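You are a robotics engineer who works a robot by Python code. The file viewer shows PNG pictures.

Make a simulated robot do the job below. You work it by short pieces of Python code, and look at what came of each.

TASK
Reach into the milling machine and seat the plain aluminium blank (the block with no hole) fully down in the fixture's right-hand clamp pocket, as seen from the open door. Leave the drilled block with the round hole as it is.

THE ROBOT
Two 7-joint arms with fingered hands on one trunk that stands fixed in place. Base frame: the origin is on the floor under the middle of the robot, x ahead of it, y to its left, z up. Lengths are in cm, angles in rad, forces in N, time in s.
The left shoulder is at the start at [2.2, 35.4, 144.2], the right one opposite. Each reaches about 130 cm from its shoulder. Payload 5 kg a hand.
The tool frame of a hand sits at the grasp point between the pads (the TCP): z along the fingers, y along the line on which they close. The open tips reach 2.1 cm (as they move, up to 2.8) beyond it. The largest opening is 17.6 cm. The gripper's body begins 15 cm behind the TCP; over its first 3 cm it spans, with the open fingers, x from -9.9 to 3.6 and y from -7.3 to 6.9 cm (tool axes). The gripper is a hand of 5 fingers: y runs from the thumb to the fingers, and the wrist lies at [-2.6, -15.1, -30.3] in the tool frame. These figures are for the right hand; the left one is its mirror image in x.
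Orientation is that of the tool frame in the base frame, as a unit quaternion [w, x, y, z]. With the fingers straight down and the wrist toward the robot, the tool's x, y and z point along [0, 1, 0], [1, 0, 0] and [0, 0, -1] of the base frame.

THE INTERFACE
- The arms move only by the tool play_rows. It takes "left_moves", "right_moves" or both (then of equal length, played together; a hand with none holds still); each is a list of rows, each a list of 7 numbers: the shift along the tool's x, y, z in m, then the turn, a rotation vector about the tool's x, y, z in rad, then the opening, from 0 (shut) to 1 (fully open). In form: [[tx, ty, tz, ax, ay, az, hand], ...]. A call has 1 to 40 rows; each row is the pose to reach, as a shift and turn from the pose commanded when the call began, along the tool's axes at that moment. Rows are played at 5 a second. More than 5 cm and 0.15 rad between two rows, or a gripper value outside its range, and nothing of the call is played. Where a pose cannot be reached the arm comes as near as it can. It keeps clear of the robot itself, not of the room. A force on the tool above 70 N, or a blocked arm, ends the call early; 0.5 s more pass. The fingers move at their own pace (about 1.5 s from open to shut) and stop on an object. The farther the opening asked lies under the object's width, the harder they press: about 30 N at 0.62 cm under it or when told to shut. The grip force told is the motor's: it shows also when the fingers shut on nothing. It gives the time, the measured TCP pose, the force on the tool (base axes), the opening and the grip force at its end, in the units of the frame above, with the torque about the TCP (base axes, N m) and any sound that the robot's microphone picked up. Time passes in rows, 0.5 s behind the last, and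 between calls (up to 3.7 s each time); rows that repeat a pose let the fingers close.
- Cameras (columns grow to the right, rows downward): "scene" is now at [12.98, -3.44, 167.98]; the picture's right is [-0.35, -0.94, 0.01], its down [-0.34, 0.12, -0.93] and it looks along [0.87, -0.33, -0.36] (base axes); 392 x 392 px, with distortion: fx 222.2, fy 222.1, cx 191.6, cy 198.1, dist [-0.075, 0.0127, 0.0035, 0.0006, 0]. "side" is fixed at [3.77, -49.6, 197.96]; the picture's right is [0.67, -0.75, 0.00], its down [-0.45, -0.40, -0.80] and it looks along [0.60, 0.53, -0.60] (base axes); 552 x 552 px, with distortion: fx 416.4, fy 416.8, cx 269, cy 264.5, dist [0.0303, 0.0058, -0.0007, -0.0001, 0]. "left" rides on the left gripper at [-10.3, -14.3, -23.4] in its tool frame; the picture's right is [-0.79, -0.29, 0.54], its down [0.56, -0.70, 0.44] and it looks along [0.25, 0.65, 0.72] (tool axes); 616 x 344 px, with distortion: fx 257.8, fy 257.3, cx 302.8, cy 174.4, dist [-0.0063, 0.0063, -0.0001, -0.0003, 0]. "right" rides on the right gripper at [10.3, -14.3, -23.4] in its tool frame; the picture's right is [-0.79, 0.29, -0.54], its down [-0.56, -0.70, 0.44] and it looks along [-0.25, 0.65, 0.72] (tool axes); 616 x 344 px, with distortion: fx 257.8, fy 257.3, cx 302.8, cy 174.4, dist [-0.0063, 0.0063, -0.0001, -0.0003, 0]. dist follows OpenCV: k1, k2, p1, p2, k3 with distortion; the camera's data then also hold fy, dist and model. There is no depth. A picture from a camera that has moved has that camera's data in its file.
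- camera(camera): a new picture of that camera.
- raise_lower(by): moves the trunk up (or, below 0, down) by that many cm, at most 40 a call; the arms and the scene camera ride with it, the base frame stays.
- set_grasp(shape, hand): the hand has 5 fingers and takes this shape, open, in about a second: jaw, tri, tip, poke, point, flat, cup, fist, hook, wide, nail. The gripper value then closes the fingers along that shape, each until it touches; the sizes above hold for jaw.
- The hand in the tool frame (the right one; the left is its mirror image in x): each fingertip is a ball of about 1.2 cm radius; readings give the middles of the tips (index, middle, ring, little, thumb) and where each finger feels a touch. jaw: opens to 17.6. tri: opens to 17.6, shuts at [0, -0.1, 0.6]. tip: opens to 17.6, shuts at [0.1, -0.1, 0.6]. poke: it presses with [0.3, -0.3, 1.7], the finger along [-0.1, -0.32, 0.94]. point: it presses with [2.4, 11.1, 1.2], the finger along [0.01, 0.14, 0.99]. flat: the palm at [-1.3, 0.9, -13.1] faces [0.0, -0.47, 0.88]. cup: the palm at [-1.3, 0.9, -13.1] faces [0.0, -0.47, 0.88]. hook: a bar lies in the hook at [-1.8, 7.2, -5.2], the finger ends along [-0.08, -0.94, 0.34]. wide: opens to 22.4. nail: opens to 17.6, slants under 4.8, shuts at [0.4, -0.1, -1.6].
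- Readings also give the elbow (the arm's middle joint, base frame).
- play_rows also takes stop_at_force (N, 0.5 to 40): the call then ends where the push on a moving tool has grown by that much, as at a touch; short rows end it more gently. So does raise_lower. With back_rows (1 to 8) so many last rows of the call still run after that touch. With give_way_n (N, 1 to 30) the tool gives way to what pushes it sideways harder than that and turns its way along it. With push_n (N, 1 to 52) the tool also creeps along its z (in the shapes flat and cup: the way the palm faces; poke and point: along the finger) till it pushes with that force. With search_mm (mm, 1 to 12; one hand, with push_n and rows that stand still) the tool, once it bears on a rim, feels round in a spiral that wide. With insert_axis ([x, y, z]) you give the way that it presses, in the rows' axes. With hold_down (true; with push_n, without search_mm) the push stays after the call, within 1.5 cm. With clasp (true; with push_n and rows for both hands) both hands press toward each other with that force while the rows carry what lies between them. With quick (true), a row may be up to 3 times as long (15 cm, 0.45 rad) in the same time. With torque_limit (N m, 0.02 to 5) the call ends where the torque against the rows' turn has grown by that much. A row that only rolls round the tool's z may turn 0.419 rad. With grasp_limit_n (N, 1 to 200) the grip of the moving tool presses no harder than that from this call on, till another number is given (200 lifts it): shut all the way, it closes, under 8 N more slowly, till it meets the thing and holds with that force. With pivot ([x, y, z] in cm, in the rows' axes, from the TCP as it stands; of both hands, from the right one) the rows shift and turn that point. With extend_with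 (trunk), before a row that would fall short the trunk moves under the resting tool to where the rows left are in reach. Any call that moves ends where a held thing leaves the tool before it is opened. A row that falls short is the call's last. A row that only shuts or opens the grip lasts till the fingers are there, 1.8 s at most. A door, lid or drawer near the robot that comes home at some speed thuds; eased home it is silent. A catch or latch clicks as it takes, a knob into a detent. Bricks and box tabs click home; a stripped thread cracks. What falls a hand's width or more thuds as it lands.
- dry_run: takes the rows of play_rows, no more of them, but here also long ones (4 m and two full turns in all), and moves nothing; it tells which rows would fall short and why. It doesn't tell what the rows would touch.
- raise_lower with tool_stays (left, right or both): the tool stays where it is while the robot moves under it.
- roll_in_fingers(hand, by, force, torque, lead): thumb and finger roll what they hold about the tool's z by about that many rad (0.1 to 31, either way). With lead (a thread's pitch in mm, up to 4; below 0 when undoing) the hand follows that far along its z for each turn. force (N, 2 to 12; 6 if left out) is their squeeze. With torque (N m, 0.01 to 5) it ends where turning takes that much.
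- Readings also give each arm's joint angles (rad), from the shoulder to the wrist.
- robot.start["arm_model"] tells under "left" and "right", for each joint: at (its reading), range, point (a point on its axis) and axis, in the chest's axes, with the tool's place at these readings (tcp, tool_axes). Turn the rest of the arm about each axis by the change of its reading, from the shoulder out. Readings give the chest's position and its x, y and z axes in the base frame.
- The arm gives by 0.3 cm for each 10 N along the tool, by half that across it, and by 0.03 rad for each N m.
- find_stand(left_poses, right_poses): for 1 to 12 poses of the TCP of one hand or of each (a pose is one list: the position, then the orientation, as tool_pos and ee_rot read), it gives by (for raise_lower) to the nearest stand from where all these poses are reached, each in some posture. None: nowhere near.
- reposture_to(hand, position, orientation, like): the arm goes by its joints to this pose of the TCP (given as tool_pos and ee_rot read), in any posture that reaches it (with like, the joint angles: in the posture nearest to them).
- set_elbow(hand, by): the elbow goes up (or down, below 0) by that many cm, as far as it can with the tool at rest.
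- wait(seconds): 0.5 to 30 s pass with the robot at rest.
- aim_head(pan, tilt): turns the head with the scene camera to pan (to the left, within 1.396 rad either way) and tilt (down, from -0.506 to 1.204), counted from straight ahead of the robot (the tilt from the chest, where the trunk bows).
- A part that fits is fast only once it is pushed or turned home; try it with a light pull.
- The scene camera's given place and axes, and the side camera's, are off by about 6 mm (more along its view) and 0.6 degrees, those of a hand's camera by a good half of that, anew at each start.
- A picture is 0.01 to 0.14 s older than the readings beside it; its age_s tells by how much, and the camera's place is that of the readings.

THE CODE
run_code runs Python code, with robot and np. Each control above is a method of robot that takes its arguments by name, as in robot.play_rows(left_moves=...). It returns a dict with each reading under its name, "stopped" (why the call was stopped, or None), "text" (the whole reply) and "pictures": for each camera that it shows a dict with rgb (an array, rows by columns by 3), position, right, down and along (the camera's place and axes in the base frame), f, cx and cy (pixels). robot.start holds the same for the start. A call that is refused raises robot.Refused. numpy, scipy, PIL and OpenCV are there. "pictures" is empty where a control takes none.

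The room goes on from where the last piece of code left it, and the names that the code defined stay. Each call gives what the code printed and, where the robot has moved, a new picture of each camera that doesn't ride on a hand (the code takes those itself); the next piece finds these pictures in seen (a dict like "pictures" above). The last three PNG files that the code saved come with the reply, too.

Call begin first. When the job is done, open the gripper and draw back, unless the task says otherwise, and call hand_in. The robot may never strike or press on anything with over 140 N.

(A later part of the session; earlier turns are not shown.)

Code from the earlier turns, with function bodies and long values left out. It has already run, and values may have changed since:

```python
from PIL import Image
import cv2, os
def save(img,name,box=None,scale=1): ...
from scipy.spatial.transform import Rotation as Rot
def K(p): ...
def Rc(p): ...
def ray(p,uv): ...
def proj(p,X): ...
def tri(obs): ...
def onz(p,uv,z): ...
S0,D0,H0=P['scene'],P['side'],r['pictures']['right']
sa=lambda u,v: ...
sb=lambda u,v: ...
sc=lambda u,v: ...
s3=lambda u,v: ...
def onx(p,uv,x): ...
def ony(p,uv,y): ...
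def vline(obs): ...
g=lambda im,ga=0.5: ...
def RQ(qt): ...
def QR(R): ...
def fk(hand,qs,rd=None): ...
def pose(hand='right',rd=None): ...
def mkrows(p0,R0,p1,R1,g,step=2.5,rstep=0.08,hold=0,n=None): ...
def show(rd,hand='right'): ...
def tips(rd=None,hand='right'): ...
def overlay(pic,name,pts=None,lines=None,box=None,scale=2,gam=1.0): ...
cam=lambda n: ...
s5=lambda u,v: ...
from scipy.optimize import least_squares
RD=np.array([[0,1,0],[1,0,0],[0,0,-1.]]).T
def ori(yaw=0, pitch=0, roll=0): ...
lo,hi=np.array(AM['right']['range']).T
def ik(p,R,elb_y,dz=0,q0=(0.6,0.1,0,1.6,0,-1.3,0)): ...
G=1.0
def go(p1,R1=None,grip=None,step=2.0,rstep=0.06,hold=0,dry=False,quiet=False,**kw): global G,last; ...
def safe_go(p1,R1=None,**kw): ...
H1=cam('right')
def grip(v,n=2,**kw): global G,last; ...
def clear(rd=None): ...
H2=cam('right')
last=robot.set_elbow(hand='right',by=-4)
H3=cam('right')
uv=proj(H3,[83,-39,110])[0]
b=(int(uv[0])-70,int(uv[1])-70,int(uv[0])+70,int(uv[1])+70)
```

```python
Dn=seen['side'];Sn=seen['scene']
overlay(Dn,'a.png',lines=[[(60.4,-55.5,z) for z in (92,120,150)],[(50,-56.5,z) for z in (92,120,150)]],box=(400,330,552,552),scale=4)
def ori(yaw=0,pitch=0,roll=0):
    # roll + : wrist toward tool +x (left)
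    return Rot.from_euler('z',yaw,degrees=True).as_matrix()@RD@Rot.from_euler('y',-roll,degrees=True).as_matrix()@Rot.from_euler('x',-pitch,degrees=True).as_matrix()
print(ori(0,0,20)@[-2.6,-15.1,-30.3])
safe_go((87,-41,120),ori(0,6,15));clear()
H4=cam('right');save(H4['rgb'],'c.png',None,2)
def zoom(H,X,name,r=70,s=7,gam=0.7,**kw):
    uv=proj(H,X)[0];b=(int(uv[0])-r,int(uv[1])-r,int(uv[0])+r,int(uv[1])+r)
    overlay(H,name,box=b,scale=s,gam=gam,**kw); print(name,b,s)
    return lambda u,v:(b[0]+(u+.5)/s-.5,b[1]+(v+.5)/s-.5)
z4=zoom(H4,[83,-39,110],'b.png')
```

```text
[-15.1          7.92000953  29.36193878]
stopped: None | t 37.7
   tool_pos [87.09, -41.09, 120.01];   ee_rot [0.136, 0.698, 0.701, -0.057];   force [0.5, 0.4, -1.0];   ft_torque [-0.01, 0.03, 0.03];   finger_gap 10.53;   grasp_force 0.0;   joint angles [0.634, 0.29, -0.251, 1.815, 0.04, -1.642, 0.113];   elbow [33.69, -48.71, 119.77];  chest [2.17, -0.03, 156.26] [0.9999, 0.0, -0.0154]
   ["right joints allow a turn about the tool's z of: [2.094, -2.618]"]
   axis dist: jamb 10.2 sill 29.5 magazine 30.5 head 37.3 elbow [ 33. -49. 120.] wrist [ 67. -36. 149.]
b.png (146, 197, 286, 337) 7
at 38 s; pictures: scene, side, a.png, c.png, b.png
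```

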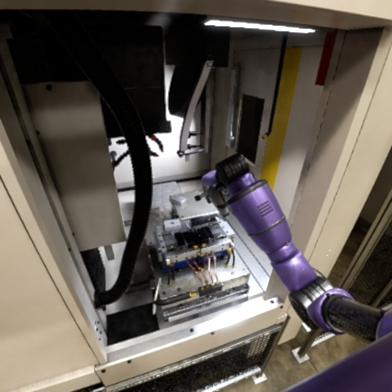

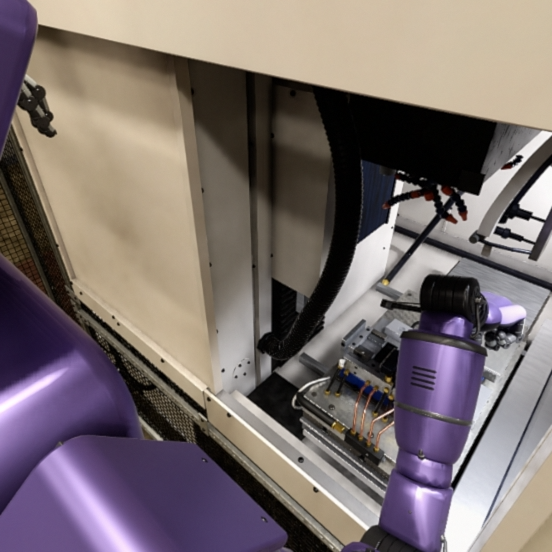

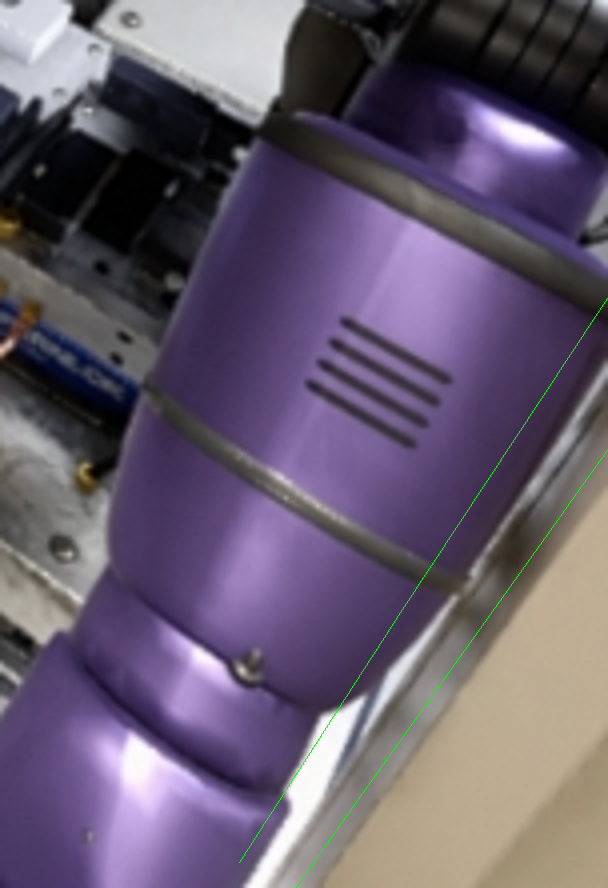

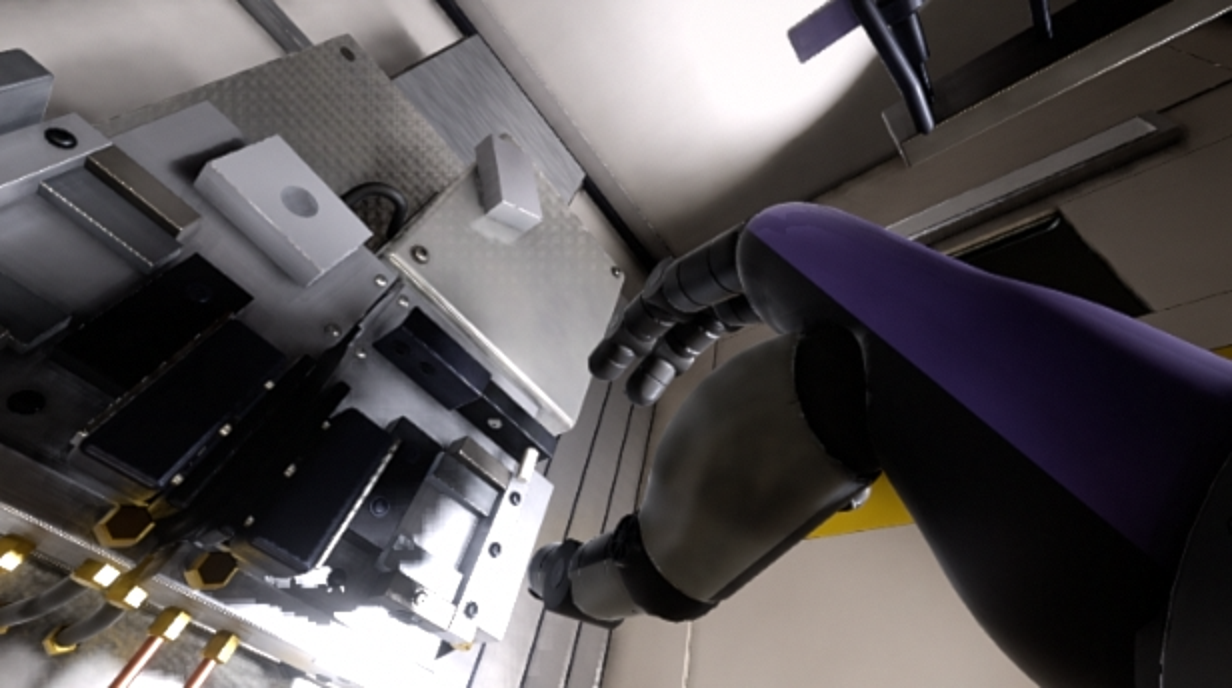

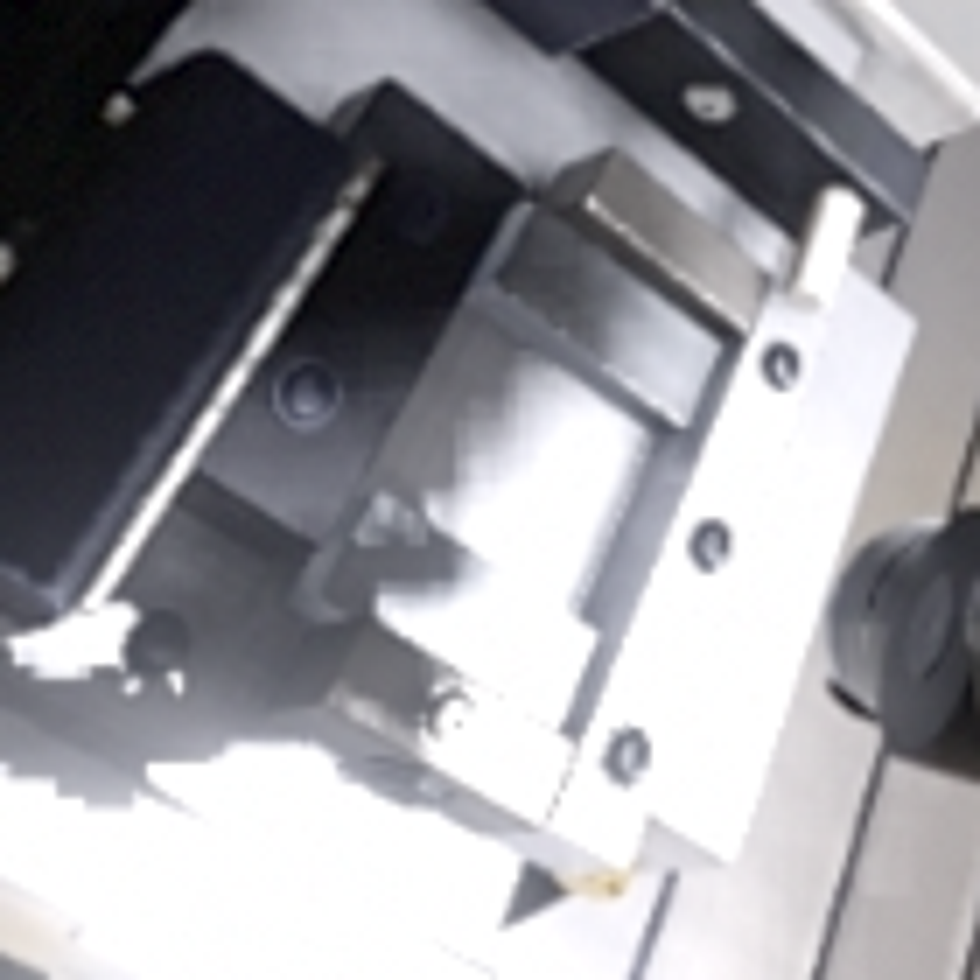

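```python
def dists(pts):
    seg=[pts[1],pts[3],pts[4],pts[5],pts[6]]
    S=np.vstack([np.linspace(a,b,15) for a,b in zip(seg[:-1],seg[1:])])
    def db(lo_,hi_): return float(np.linalg.norm(np.maximum(0,np.maximum(np.array(lo_)-S,S-np.array(hi_))),axis=1).min().round(1))
    return dict(jamb=db((49,-200,0),(61,-56,200)),sill=db((48,-200,0),(58,200,94)),mag=db((101,-60,137),(200,-27,220)),head=db((106,-26,149),(200,30,220)),hose=db((70,-12,110),(84,5,200)))
def predict(p,R,de=-1.0):
    q0=np.array(last['right_joint angles']);pts0,t0,TR0,_=fk('right',q0);pc,Rc_=pose()
    off=pc-t0; ey=pts0[3][1]+de
    def f(qs):
        pts,t,TR,_=fk('right',qs)
        return np.r_[t+off-p,30*Rot.from_matrix(TR.T@R).as_rotvec(),0.1*(pts[3][1]-ey)]
    s=least_squares(f,np.clip(q0,lo+1e-3,hi-1e-3),bounds=(lo,hi))
    pts=fk('right',s.x)[0]
    return dists(pts),s.x.round(2),pts[3].round(0),pts[5].round(0),round(s.cost,2)
def clear():
    pts=fk('right',last['right_joint angles'])[0];print('   ',dists(pts),'elbow',pts[3].round(0),'wrist',pts[5].round(0))
def sgo(p1,R1=None,**kw):
    R1=pose()[1] if R1 is None else R1
    pr=predict(np.array(p1,float),R1)
    if pr[0]['jamb']<9.5 or pr[0]['mag']<8 or pr[0]['hose']<10:
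        print('NOT MOVED',pr);return None
    rr=safe_go(p1,R1,**kw)
    if rr: clear()
    return rr
last=robot.set_elbow(hand='right',by=-4);clear()
Hs={'H0':H0,'H1':H1,'H2':H2,'H3':H3,'H4':H4}
sgo((80,-41,119),ori(0,12,15),quiet=True)
Hs['H5']=H5=cam('right');z5=zoom(H5,[83,-39,110],'a.png')
sgo((80,-38,119),ori(-20,8,8),quiet=True)
Hs['H6']=H6=cam('right');z6=zoom(H6,[83,-39,110],'b.png')
sgo((90,-37,119),ori(0,8,8),quiet=True)
Hs['H7']=H7=cam('right');z7=zoom(H7,[83,-39,110],'c.png')
```

```text
{'jamb': 15.3, 'sill': 27.8, 'mag': 30.3, 'head': 37.3, 'hose': 24.3} elbow [ 33. -43. 118.] wrist [ 67. -36. 149.]
    {'jamb': 15.6, 'sill': 29.1, 'mag': 40.0, 'head': 46.9, 'hose': 27.0} elbow [ 25. -47. 113.] wrist [ 57. -37. 146.]
a.png (172, 154, 312, 294) 7
    {'jamb': 16.9, 'sill': 28.3, 'mag': 36.8, 'head': 42.5, 'hose': 20.2} elbow [ 31. -45. 116.] wrist [ 61. -30. 148.]
b.png (192, 161, 332, 301) 7
    {'jamb': 11.9, 'sill': 29.2, 'mag': 27.9, 'head': 34.8, 'hose': 23.9} elbow [ 35. -47. 120.] wrist [ 69. -36. 148.]
c.png (173, 243, 313, 383) 7
at 43 s; pictures: scene, side, a.png, b.png, c.png
```

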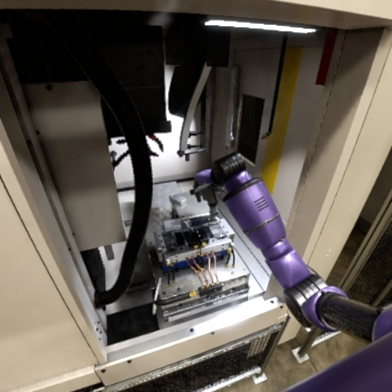

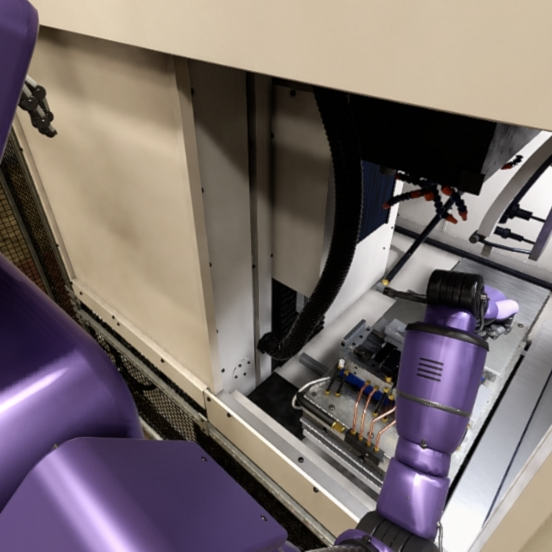

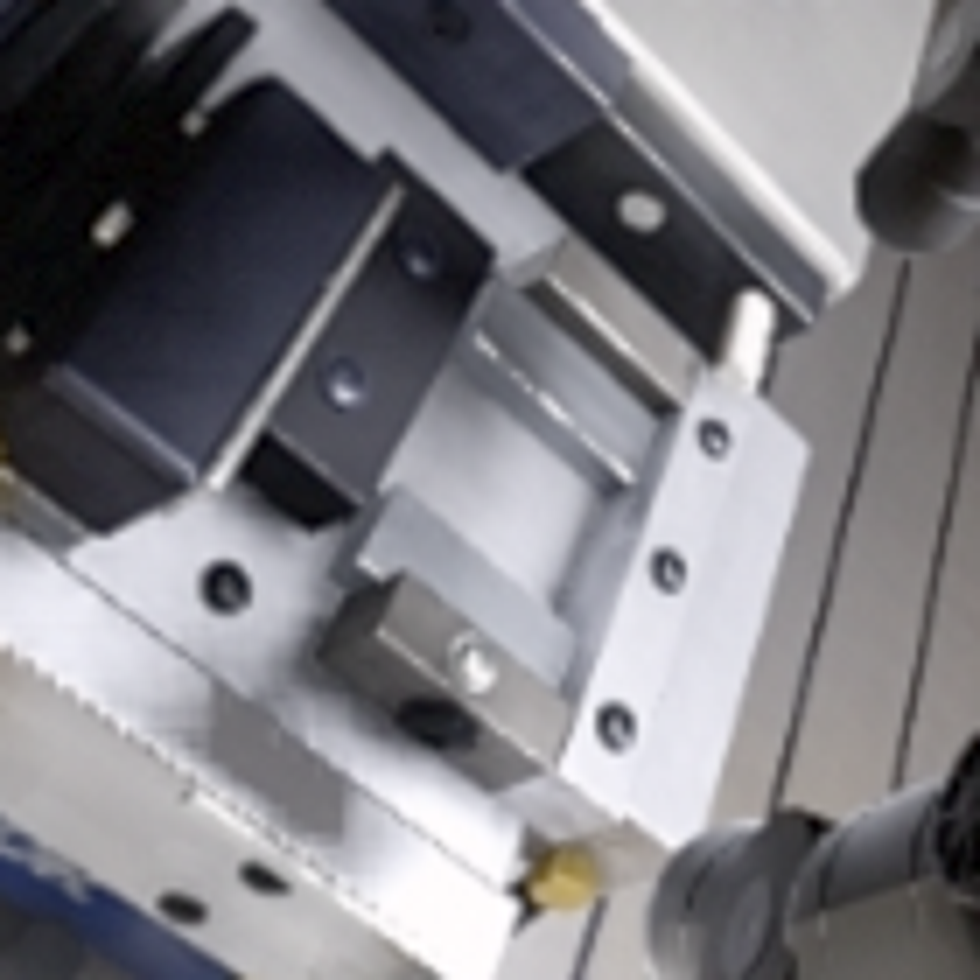

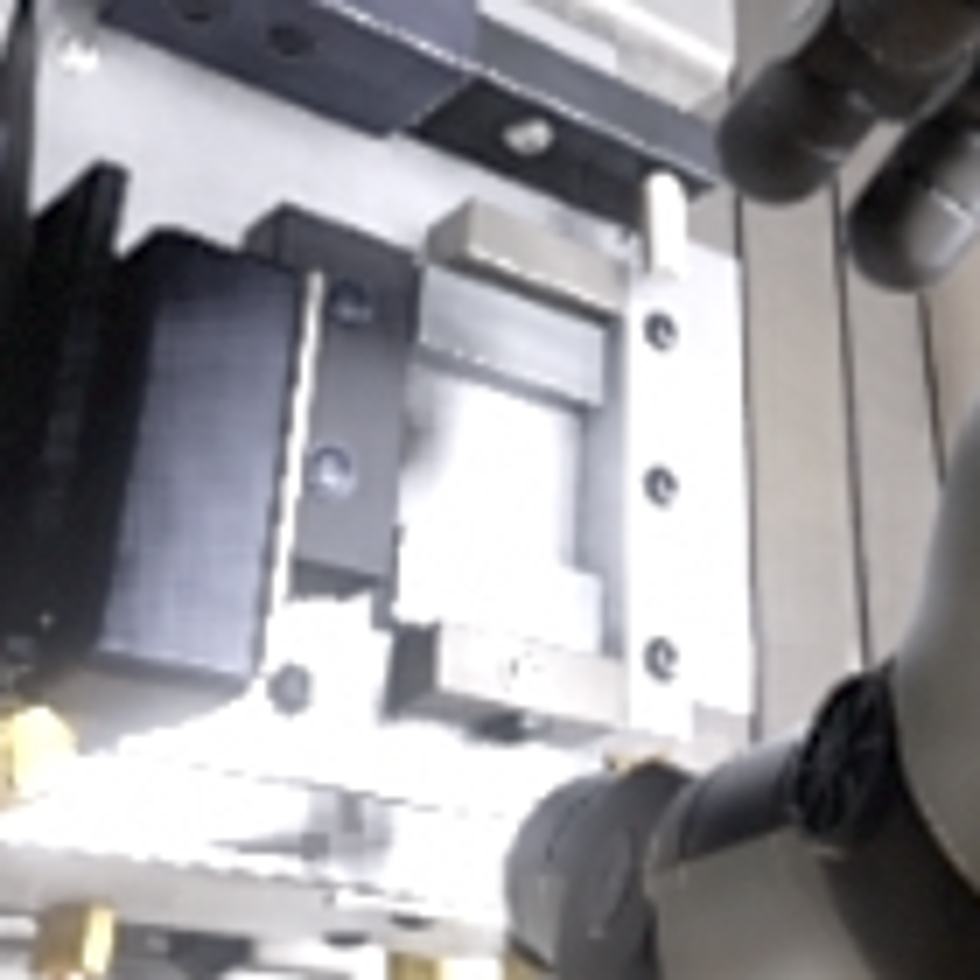

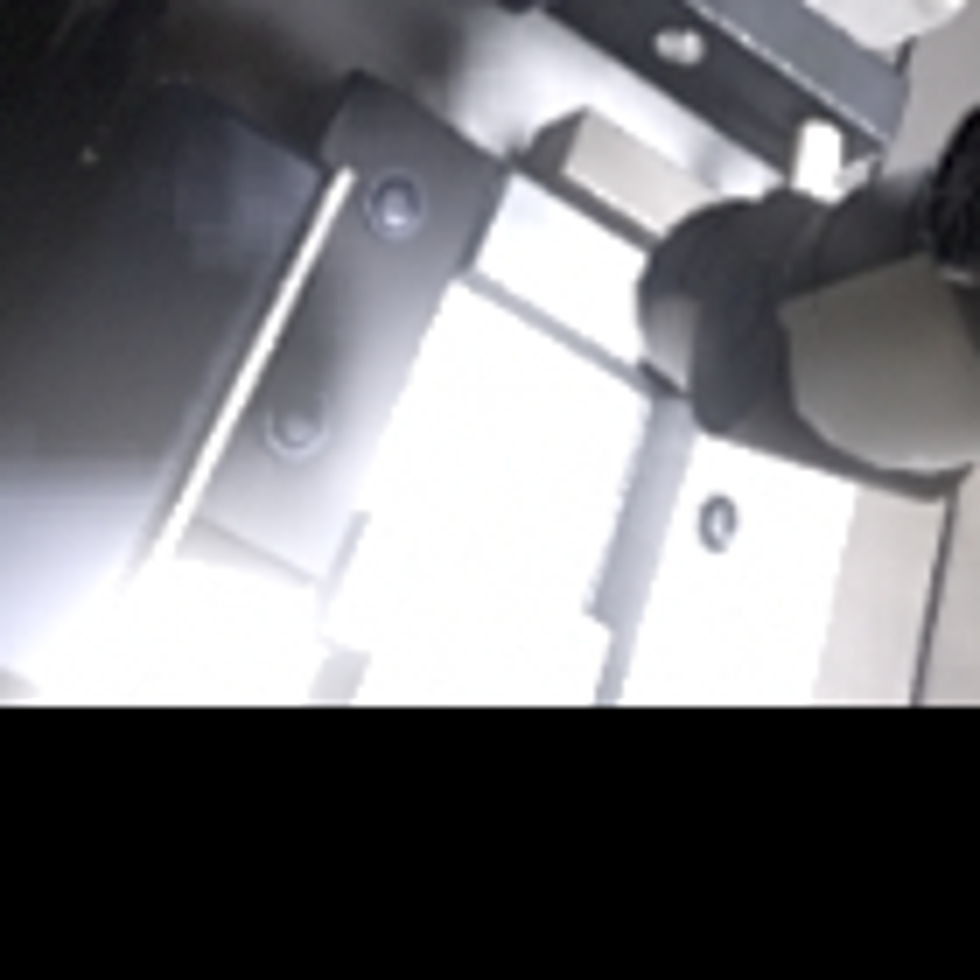

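```python
z3=lambda u,v:(173+(u+.5)/7-.5,202+(v+.5)/7-.5)
Z={'H3':z3,'H4':z4,'H5':z5,'H6':z6,'H7':z7}
raw={
'rs1':dict(H3=(776,346),H4=(780,365),H5=(713,438),H6=(660,330)),
'rs2':dict(H4=(710,545),H5=(668,570),H6=(660,485),H7=(718,522)),
'rs3':dict(H3=(652,716),H4=(628,754),H5=(616,726),H6=(660,659)),
'js1':dict(H3=(372,260),H4=(418,207),H5=(418,256),H6=(350,303),H7=(394,205)),
'js2':dict(H3=(285,430),H4=(306,393),H5=(342,384),H6=(332,470),H7=(297,425)),
'ps':dict(H3=(207,665),H4=(158,645),H5=(225,587),H6=(290,688)),
'bs':dict(H3=(658,123),H4=(709,101),H5=(641,210),H6=(528,136),H7=(680,45)),
'jaw_rl':dict(H3=(338,160),H4=(388,77),H5=(387,148),H6=(285,202),H7=(357,70)),
'jaw_rr':dict(H4=(525,188),H5=(496,252),H6=(418,258),H7=(503,165)),
'jaw_fr':dict(H4=(318,545),H5=(360,505),H6=(388,582),H7=(318,583),H3=(310,555)),
'rstop_fl':dict(H3=(535,238),H4=(588,203),H5=(545,278),H6=(465,250),H7=(562,170)),
'rstop_rl':dict(H3=(570,185),H4=(617,148),H5=(568,238),H6=(472,198),H7=(587,107)),
'fstop_rl':dict(H3=(362,618),H4=(378,620),H5=(406,570),H6=(440,622),H7=(370,653)),
'fstop_fl':dict(H3=(330,690),H4=(333,695),H5=(377,633),H6=(438,688)),
'rpad_fr':dict(H3=(692,415),H4=(688,425),H5=(633,480),H6=(601,402)),
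'rpad_fl':dict(H3=(468,322),H4=(497,282),H5=(475,335),H7=(470,270)),
'fpad_rr':dict(H4=(597,632),H5=(573,628),H6=(600,578),H7=(610,628)),
'rail_fl':dict(H5=(560,772),H4=(550,825),H3=(578,795)),
}
OBS={k:{h:Z[h](*uv) for h,uv in v.items()} for k,v in raw.items()}
raw2={'hole':dict(H0=(470,114),H1=(467,282),H2=(419,265),H3=(330,303),H4=(298,201)),
'rps':dict(H0=(526,142),H1=(523,306),H2=(503,289),H3=(447,317),H4=(420,254)),
'fs':dict(H0=(472,58),H1=(437,217),H2=(431,156),H3=(397,186),H4=(346,53))}
OBS.update({k:{h:sc(*uv) for h,uv in v.items()} for k,v in raw2.items()})
for k,v in OBS.items(): print(k,*tri([(Hs[h],uv) for h,uv in v.items()]))
print('knob',tri([(S0,s3(522,530)),(D0,sc(950,476)),(H1,sc(701,88))]))
print('tab',tri([(S0,s3(542,552)),(D0,sc(972,508)),(H1,sc(700,141)),(H2,sc(744,70)),(H3,sc(822,36)),(H4,sc(797,47))]))
print('frame',tri([(D0,sc(1066,518)),(H1,sc(780,172)),(H2,sc(862,120)),(H4,sc(900,155))]))
print('nozzle',tri([(S0,s3(452,543)),(D0,sc(912,444)),(H1,sc(624,58))]),tri([(S0,s3(467,528)),(D0,sc(929,439)),(H1,sc(651,54))]))
```

```text
rs1 [ 87.95 -43.03 110.36] [[0.2, 0.4], [-0.3, 0.1], [0.1, -0.4], [0.0, -0.1]]
rs2 [ 84.35 -43.23 110.12] [[-0.3, -0.1], [0.0, 0.1], [0.0, -0.3], [0.1, 0.3]]
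rs3 [ 80.43 -43.04 110.4 ] [[0.4, 0.6], [-0.8, 0.4], [-0.0, -0.5], [0.3, -0.5]]
js1 [ 85.91 -35.02 110.44] [[0.5, 0.7], [-0.8, 0.3], [0.4, -0.7], [-0.1, -0.7], [-0.2, 0.5]]
js2 [ 82.36 -35.07 110.4 ] [[0.4, 0.6], [-0.8, 0.3], [0.6, -0.6], [-0.1, -0.2], [-0.3, -0.1]]
ps [ 78.92 -35.76 108.63] [[0.4, 0.6], [-1.2, 0.1], [0.3, -0.5], [0.3, -0.3]]
bs [ 91.44 -38.95 110.61] [[0.3, 0.1], [-0.4, -0.0], [0.2, -0.3], [0.1, -0.2], [-0.3, 0.4]]
jaw_rl [ 87.65 -33.44 110.23] [[0.3, 0.2], [-0.4, 0.1], [0.5, -0.3], [-0.3, -0.3], [-0.2, 0.3]]
jaw_rr [ 87.68 -36.66 110.14] [[-0.5, 0.0], [0.6, 0.4], [-0.0, -0.6], [-0.5, 0.3]]
jaw_fr [ 80.6  -36.46 110.4 ] [[-0.9, 0.3], [0.5, -0.6], [-0.1, -0.8], [-0.3, 0.6], [0.5, 0.7]]
rstop_fl [ 88.01 -37.68 110.38] [[1.1, -0.4], [-1.3, 0.1], [0.4, -0.7], [0.2, 0.2], [-0.5, 0.9]]
rstop_rl [ 89.46 -37.81 110.24] [[0.5, -0.3], [-0.7, 0.0], [0.2, -0.3], [-0.1, -0.0], [0.0, 0.6]]
fstop_rl [ 80.09 -37.73 110.44] [[0.9, -0.0], [-2.3, 0.1], [0.1, -0.5], [0.7, -0.6], [0.3, 1.1]]
fstop_fl [ 78.86 -37.78 110.4 ] [[1.0, 0.3], [-2.0, 1.2], [0.2, -1.1], [0.4, -0.4]]
rpad_fr [ 86.2  -42.03 109.56] [[0.3, 0.6], [-1.0, 0.0], [0.4, -0.3], [0.2, -0.4]]
rpad_fl [ 86.05 -37.17 109.71] [[0.5, -0.2], [-1.3, 0.3], [0.2, -0.5], [0.5, 0.3]]
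fpad_rr [ 82.23 -42.11 109.47] [[-0.6, -0.2], [0.6, 0.4], [-0.1, -0.6], [-0.2, 0.6]]
rail_fl [ 78.93 -42.25 110.37] [[0.0, -0.5], [-0.6, 0.9], [0.5, -0.4]]
hole [ 94.06 -20.93 110.89] [[1.0, -0.4], [-0.6, 0.5], [-0.1, 0.0], [-0.3, 0.6], [-0.7, -0.8]]
rps [ 99.86 -27.96 108.88] [[0.8, -0.9], [-0.2, 0.8], [0.2, 0.0], [-0.1, 0.3], [-1.4, -0.4]]
fs [126.82  -9.58  97.  ] [[0.9, -0.4], [-0.5, 0.6], [-0.2, -0.2], [-0.5, 1.3], [0.4, -1.5]]
knob (array([104.3 , -29.09, 140.83]), [[-0.1, 2.4], [0.7, -1.9], [2.6, -1.9]])
tab (array([103.74, -33.95, 137.42]), [[4.1, 1.6], [4.8, 1.7], [9.0, 1.6], [12.3, 2.5], [-70.8, -20.2], [15.9, 7.9]])
frame (array([106.45, -42.11, 139.05]), [[-0.1, -0.6], [-0.4, 1.4], [-1.2, 0.5], [2.6, -1.6]])
nozzle (array([115.73, -20.66, 136.84]), [[-0.0, 1.5], [0.4, -1.1], [1.4, -1.3]]) (array([114.28, -22.96, 139.32]), [[0.1, 1.9], [0.6, -1.5], [1.6, -1.6]])
at 43 s; pictures: none, as the robot has not moved
```

```python
HS=[((x,7,-12.5),2.5) for x in (1,-2,-5,-8)]+[((0,1,-16),3.5),((-6,1,-16),3.5),((-2.6,-7,-20.3),5.5),((-2.6,-11,-25.3),5.5),((-2.6,-15.1,-30.3),7),((10.3,-14.3,-23.4),3)]
OB=np.vstack([np.linspace([103,-29,140],[105,-43,138],10),[[103,-33,136]],np.linspace([103,-29,141],[103,-38,170],10),np.linspace([105,-43,138],[105,-50,170],10),np.linspace([105,-43,138],[140,-43,138],10),np.linspace([103,-29,139],[140,-29,139],10),[[115,-20.7,136],[114,-23,138.5]],np.linspace([107,-26,149],[107,0,149],10)])
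def hclear(p,R):
    return round(min((np.linalg.norm(OB-(np.array(p)+R@np.array(c)),axis=1)-r_).min() for c,r_ in HS),1)
for a in [((100,-31,119),ori(20,10,15)),((106,-32,117),ori(35,10,20)),((113,-29.5,111),ori(40,8,10)),((113,-29.5,114),ori(40,8,10)),((113,-29.5,111),ori(40,5,25)),((113,-29.5,114),ori(40,5,25))]:
    print(a[0],hclear(*a),predict(np.array(a[0]),a[1]))
last=robot.set_elbow(hand='right',by=-4);clear()
sgo((99,-32,119),ori(20,10,15),quiet=True)
Hs['H8']=H8=cam('right');z8=zoom(H8,[113,-29.5,111],'a.png',r=45,s=10,gam=1);save(H8['rgb'],'c.png',None,2)
```

```text
(100, -31, 119) 0.6 ({'jamb': 9.9, 'sill': 32.7, 'mag': 19.0, 'head': 25.7, 'hose': 21.3}, array([ 0.82,  0.29, -0.4 ,  1.47,  0.34, -1.3 , -0.09]), array([ 40., -48., 126.]), array([ 78., -34., 147.]), np.float64(0.0))
(106, -32, 117) -0.9 ({'jamb': 8.7, 'sill': 35.0, 'mag': 13.1, 'head': 22.5, 'hose': 25.1}, array([ 0.89,  0.29, -0.39,  1.23,  0.55, -1.12, -0.48]), array([ 42., -48., 128.]), array([ 84., -38., 145.]), np.float64(0.0))
(113, -29.5, 111) -0.3 ({'jamb': 8.6, 'sill': 51.8, 'mag': 2.5, 'head': 19.1, 'hose': 30.0}, array([ 1.4 ,  0.31, -1.57,  0.55,  1.87, -0.65, -0.73]), array([ 50., -47., 148.]), array([ 95., -40., 140.]), np.float64(0.01))
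(113, -29.5, 114) -2.0 ({'jamb': 7.7, 'sill': 53.8, 'mag': 2.4, 'head': 17.3, 'hose': 30.0}, array([ 1.43,  0.33, -1.57,  0.59,  1.84, -0.68, -0.68]), array([ 50., -48., 149.]), array([ 95., -40., 143.]), np.float64(0.0))
(113, -29.5, 111) 0.1 ({'jamb': 7.8, 'sill': 44.6, 'mag': 5.7, 'head': 18.1, 'hose': 22.7}, array([ 1.19,  0.32, -1.03,  0.83,  0.89, -0.78, -0.42]), array([ 48., -48., 140.]), array([ 91., -33., 139.]), np.float64(0.0))
(113, -29.5, 114) -1.5 ({'jamb': 7.8, 'sill': 45.5, 'mag': 5.6, 'head': 16.1, 'hose': 22.7}, array([ 1.19,  0.32, -0.95,  0.86,  0.84, -0.85, -0.43]), array([ 48., -48., 140.]), array([ 91., -33., 142.]), np.float64(0.0))
    {'jamb': 16.2, 'sill': 27.9, 'mag': 28.0, 'head': 35.0, 'hose': 24.0} elbow [ 34. -41. 118.] wrist [ 69. -36. 148.]
    {'jamb': 12.3, 'sill': 30.9, 'mag': 20.3, 'head': 27.2, 'hose': 22.1} elbow [ 38. -46. 123.] wrist [ 77. -35. 147.]
a.png (245, 141, 335, 231) 10
at 46 s; pictures: scene, side, a.png, c.png
```

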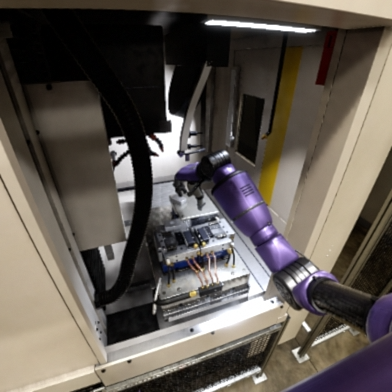

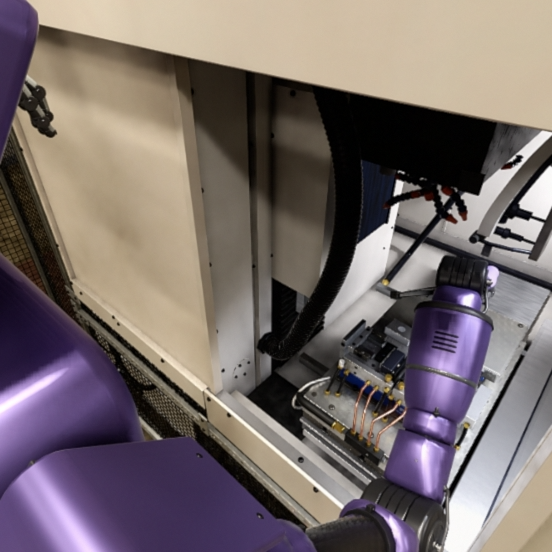

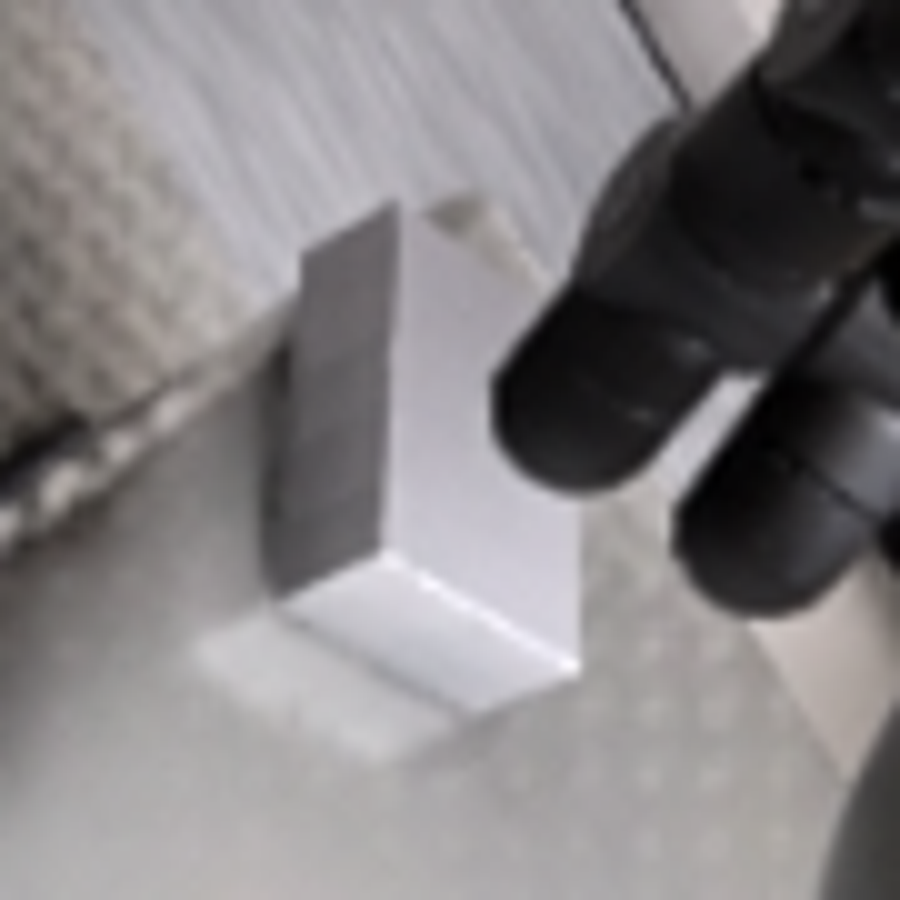

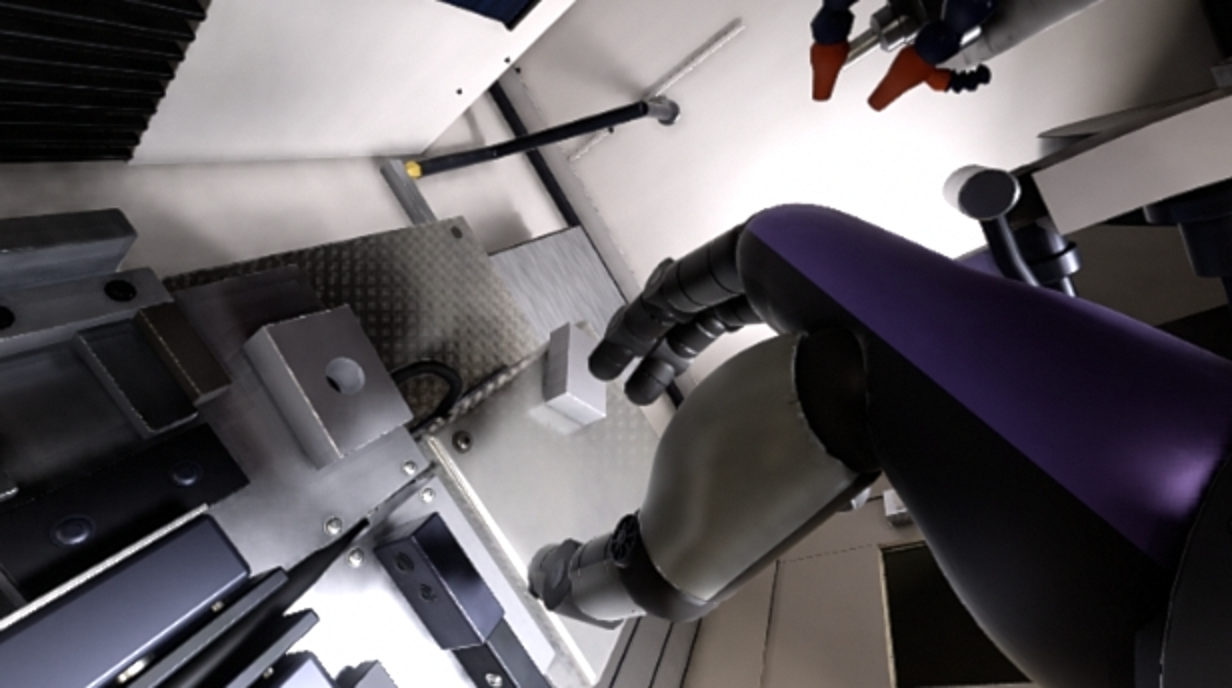

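```python
show(last)
sgo((97.5,-32,117),ori(20,10,15),quiet=True)
Hs['H9']=H9=cam('right')
print('tab',tri([(D0,sc(972,508)),(H1,sc(700,141)),(H2,sc(744,70)),(H4,sc(797,47))]))
print('tab',tri([(H1,sc(700,141)),(H2,sc(744,70)),(H4,sc(797,47)),(H3,sc(662,3))]))
print('knob',tri([(S0,s3(522,530)),(D0,sc(950,476)),(H1,sc(701,88)),(H8,sc(990,192))]))
print('nozzle',tri([(H1,sc(624,58)),(H8,sc(821,98))]),tri([(H8,sc(876,106)),(H1,sc(651,54))]))
def mosaic(items,name,r=40,s=6,gam=1.0,lines=None,pts=None):
    ims=[];fs={}
    for h,X in items:
        fs[h]=zoom(Hs[h],X,'t.png',r=r,s=s,gam=gam,lines=lines,pts=pts); ims.append(Image.open('t.png').copy())
    w=2*r*s; n=len(ims); cols=min(n,3) if n!=4 else 2; rows_=(n+cols-1)//cols
    M=Image.new('RGB',(w*cols,w*rows_))
    for i,im in enumerate(ims): M.paste(im,((i%cols)*w,(i//cols)*w))
    M.save(name); os.remove('t.png')
    out={}
    for i,(h,X) in enumerate(items):
        out[h]=(lambda f,ox,oy:(lambda u,v:f(u-ox,v-oy)))(fs[h],(i%cols)*w,(i//cols)*w)
    return out
ZB=mosaic([(h,[113,-29.5,110.5]) for h in ['H3','H4','H7','H9']],'a.png',r=35,s=8)
save(H9['rgb'],'c.png',None,2)
```

```text
stopped: None | t 46.4
   tool_pos [98.9, -32.0, 118.96];   ee_rot [0.155, 0.558, 0.815, -0.005];   force [0.0, -0.1, 1.3];   ft_torque [0.05, -0.1, 0.04];   finger_gap 10.53;   grasp_force 0.0;   joint angles [0.764, 0.23, -0.288, 1.511, 0.279, -1.337, -0.171];   elbow [38.34, -45.88, 123.2];  chest [2.18, 0.05, 156.19] [0.9999, 0.0, -0.0155]
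   ["right joints allow a turn about the tool's z of: [2.269, -1.396]"]
    {'jamb': 12.3, 'sill': 29.8, 'mag': 21.9, 'head': 29.2, 'hose': 22.1} elbow [ 37. -46. 122.] wrist [ 75. -35. 145.]
tab (array([105.46, -32.57, 136.3 ]), [[0.1, 0.3], [0.3, 0.1], [0.0, -0.5], [-0.5, -0.4]])
tab (array([106.77, -32.85, 136.11]), [[0.4, 0.5], [0.8, -0.3], [-1.5, 0.4], [-0.6, -1.2]])
knob (array([104.95, -29.09, 140.54]), [[-0.5, 2.6], [1.4, -1.9], [1.5, -0.9], [4.9, -1.0]])
nozzle (array([118.79, -20.47, 136.15]), [[0.0, 0.0], [-0.0, -0.0]]) (array([117.2 , -22.91, 138.66]), [[-0.2, -0.2], [0.1, 0.1]])
t.png (225, 82, 295, 152) 8
t.png (218, 56, 288, 126) 8
t.png (231, 89, 301, 159) 8
t.png (264, 146, 334, 216) 8
at 47 s; pictures: scene, side, a.png, c.png
```

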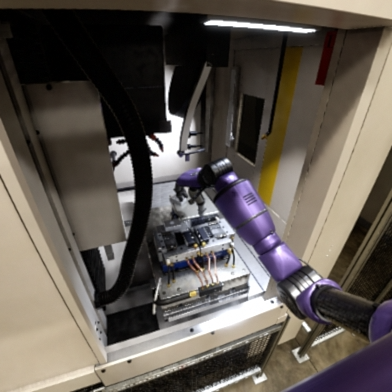

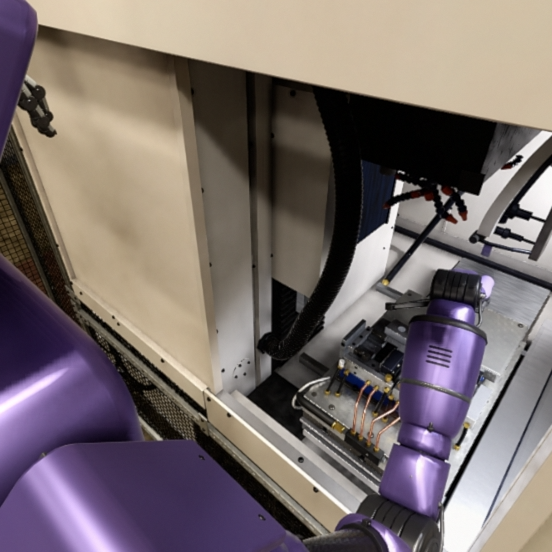

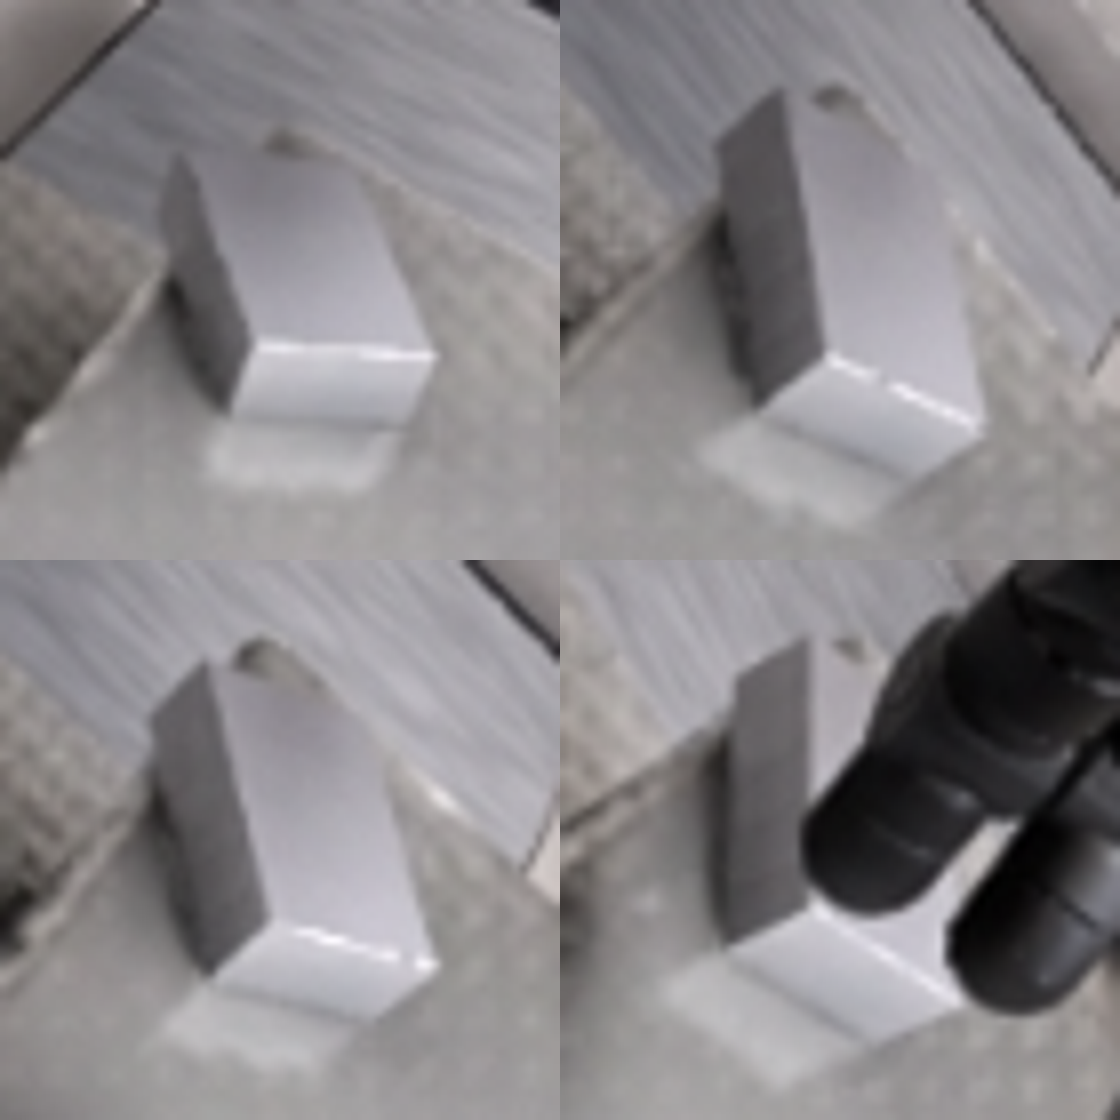

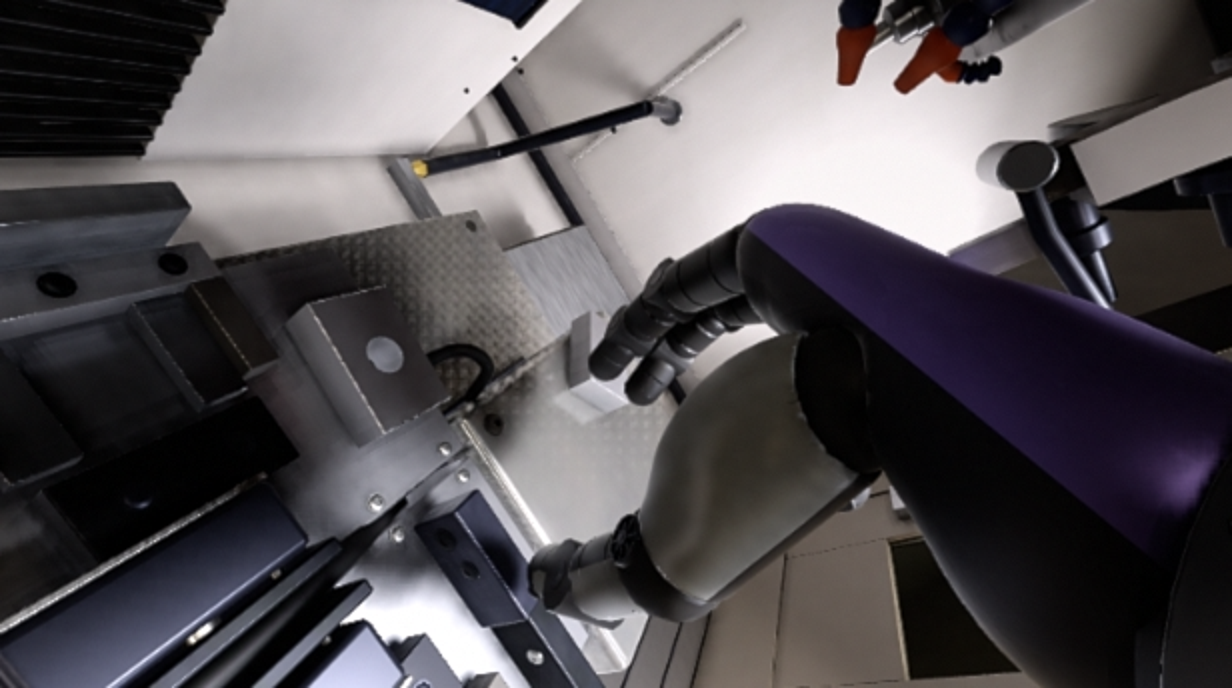

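```python
OBS['hole'].update(H8=sc(345,375),H9=sc(384,354));OBS['rps'].update(H8=sc(462,440),H9=sc(493,424));OBS['fs'].update(H8=sc(456,232),H9=sc(471,225))
OBS['s1']={h:sc(*uv) for h,uv in dict(H2=(481,310),H3=(416,347),H4=(381,281),H8=(408,467),H9=(446,449)).items()}
OBS['s2']={h:sc(*uv) for h,uv in dict(H2=(452,351),H3=(379,396),H4=(333,330),H8=(333,525),H9=(376,502)).items()}
OBS['bs'].update(H8=sc(493,680),H9=sc(535,656),H2=sc(578,402))
OBS['ls1']={h:sc(*uv) for h,uv in dict(H1=(376,269),H2=(288,255),H3=(164,314),H4=(61,138),H8=(120,290),H9=(173,264)).items()}
OBS['br']={h:sc(*uv) for h,uv in dict(H0=(414,38),H1=(353,197),H2=(365,119),H3=(360,168),H8=(412,169),H9=(421,168)).items()}
OBS['ps'].update(H1=sc(534,460),H2=sc(482,514));OBS['rs2'].update(H1=sc(613,449),H2=sc(591,493));OBS['rs1'].update(H1=sc(616,426),H2=sc(603,457))
ZB['H8']=z8
# corners: (along, left, top)
BR={'H3':{(1,1,1):(183,153),(-1,1,1):(254,345),(-1,-1,1):(438,356),(1,-1,1):(353,168),(-1,1,0):(229,418),(-1,-1,0):(403,428)},
'H4':{(1,1,1):(785,87),(-1,1,1):(829,356),(-1,-1,1):(986,432),(-1,1,0):(757,411),(-1,-1,0):(910,483),(1,1,0):(717,145)},
'H7':{(1,1,1):(208,660),(-1,1,1):(273,921),(-1,-1,1):(440,965),(-1,1,0):(210,980),(-1,-1,0):(370,1022),(1,1,0):(150,720)},
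'H9':{(1,1,1):(809,636),(-1,1,1):(810,905),(-1,1,0):(724,950),(-1,-1,0):(875,1042),(1,1,0):(736,680)},
'H8':{(1,1,1):(398,199),(-1,1,1):(386,554),(-1,-1,1):(581,668),(-1,1,0):(277,606),(-1,-1,0):(471,715),(1,1,0):(302,252)}}
BO={h:{c:ZB[h](*uv) for c,uv in v.items()} for h,v in BR.items()}
def corr(p,he,dv=np.zeros(6)):
    R=Rc(p).T  # cam->base
    pos=p['position']+R@he[:3]+dv[:3]
    R2=Rot.from_rotvec(dv[3:]).as_matrix()@R@Rot.from_rotvec(he[3:]).as_matrix()
    o=dict(p);o.update(position=pos,right=R2[:,0],down=R2[:,1],along=R2[:,2]);return o
def corner(b,c):
    x,y,z,a,L,W,Hh=b
    return np.array([x+c[0]*L/2*np.cos(a)-c[1]*W/2*np.sin(a),y+c[0]*L/2*np.sin(a)+c[1]*W/2*np.cos(a),z+c[2]*Hh])
def BA():
    hs=sorted({h for v in OBS.values() for h in v});ks=list(OBS)
    X0=np.array([tri([(Hs[h],uv) for h,uv in OBS[k].items()])[0] for k in ks])
    def un(x): return x[:6],x[6:6+6*len(hs)].reshape(-1,6),x[6+6*len(hs):-7].reshape(-1,3),x[-7:]
    def f(x):
        he,dv,X,b=un(x);res=[he[:3]/0.3,he[3:]/0.006,(dv[:,:3]/0.04).ravel(),(dv[:,3:]/0.002).ravel()]
        for i,h in enumerate(hs):
            c=corr(Hs[h],he,dv[i]);idx=[j for j,k in enumerate(ks) if h in OBS[k]]
            res.append(((proj(c,X[idx])-np.array([OBS[ks[j]][h] for j in idx]))/0.3).ravel())
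            if h in BO: res.append(((proj(c,[corner(b,k) for k in BO[h]])-np.array(list(BO[h].values())))/0.3).ravel())
        return np.concatenate(res)
    s=least_squares(f,np.r_[np.zeros(6+6*len(hs)),X0.ravel(),113,-29.5,108.7,0.7,7.6,5,2.5],loss='soft_l1',x_scale='jac')
    he,dv,X,b=un(s.x);sd=np.sqrt(np.diag(np.linalg.inv(s.jac.T@s.jac)))
    print('rms',np.sqrt(np.mean(s.fun**2)),'he',he.round(4),sd[:6].round(4));print('blank',b.round(3),sd[-7:].round(3),np.degrees(b[3]))
    return he,dict(zip(hs,dv)),dict(zip(ks,X)),b
HE,DV,XP,BL=BA()
for k,v in XP.items(): print(k,v.round(2))
for k,v in DV.items(): print(k,v.round(3))
```

```text
rms 0.9343006246859099 he [-1.240e-01 -7.650e-02 -6.329e-01 -2.600e-03  5.100e-03  2.000e-04] [0.1712 0.1248 0.183  0.0024 0.0028 0.0034]
blank [113.672 -29.472 109.017   0.652   7.47    4.913   2.46 ] [0.263 0.154 0.242 0.006 0.06  0.044 0.035] 37.383444060087164
rs1 [ 87.74 -43.08 110.42]
rs2 [ 83.85 -42.96 110.56]
rs3 [ 80.14 -43.06 110.44]
js1 [ 85.65 -34.94 110.52]
js2 [ 82.08 -34.98 110.45]
ps [ 78.63 -35.69 108.6 ]
bs [ 91.2  -38.92 110.73]
jaw_rl [ 87.42 -33.34 110.31]
jaw_rr [ 87.25 -36.46 110.48]
jaw_fr [ 80.29 -36.38 110.47]
rstop_fl [ 87.86 -37.7  110.35]
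rstop_rl [ 89.22 -37.76 110.34]
fstop_rl [ 79.76 -37.64 110.51]
fstop_fl [ 78.57 -37.72 110.4 ]
rpad_fr [ 85.98 -42.06 109.6 ]
rpad_fl [ 85.76 -37.11 109.82]
fpad_rr [ 81.79 -41.9  109.83]
rail_fl [ 78.62 -42.25 110.37]
hole [ 93.92 -20.82 110.95]
rps [ 99.86 -27.94 108.92]
fs [126.83  -9.63  96.94]
s1 [ 95.57 -27.29 108.76]
s2 [ 90.26 -27.25 108.41]
ls1 [ 87.87 -13.36 110.17]
br [163.09  15.13  67.83]
H0 [ 0.006  0.002  0.007 -0.    -0.001  0.   ]
H1 [-0.002  0.009 -0.016  0.002  0.003  0.001]
H2 [ 0.002  0.002  0.006 -0.     0.001  0.002]
H3 [-0.001 -0.013  0.014 -0.001  0.     0.001]
H4 [-0.072  0.013 -0.016  0.001 -0.001 -0.001]
H5 [ 0.01   0.     0.003  0.    -0.001 -0.001]
H6 [ 0.002 -0.008 -0.002 -0.001  0.001  0.   ]
H7 [ 0.013 -0.    -0.004  0.     0.001  0.   ]
H8 [ 0.016 -0.014 -0.007 -0.001 -0.002 -0.002]
H9 [-0.008  0.008  0.015  0.001 -0.001 -0.   ]
at 47 s; pictures: none, as the robot has not moved
```

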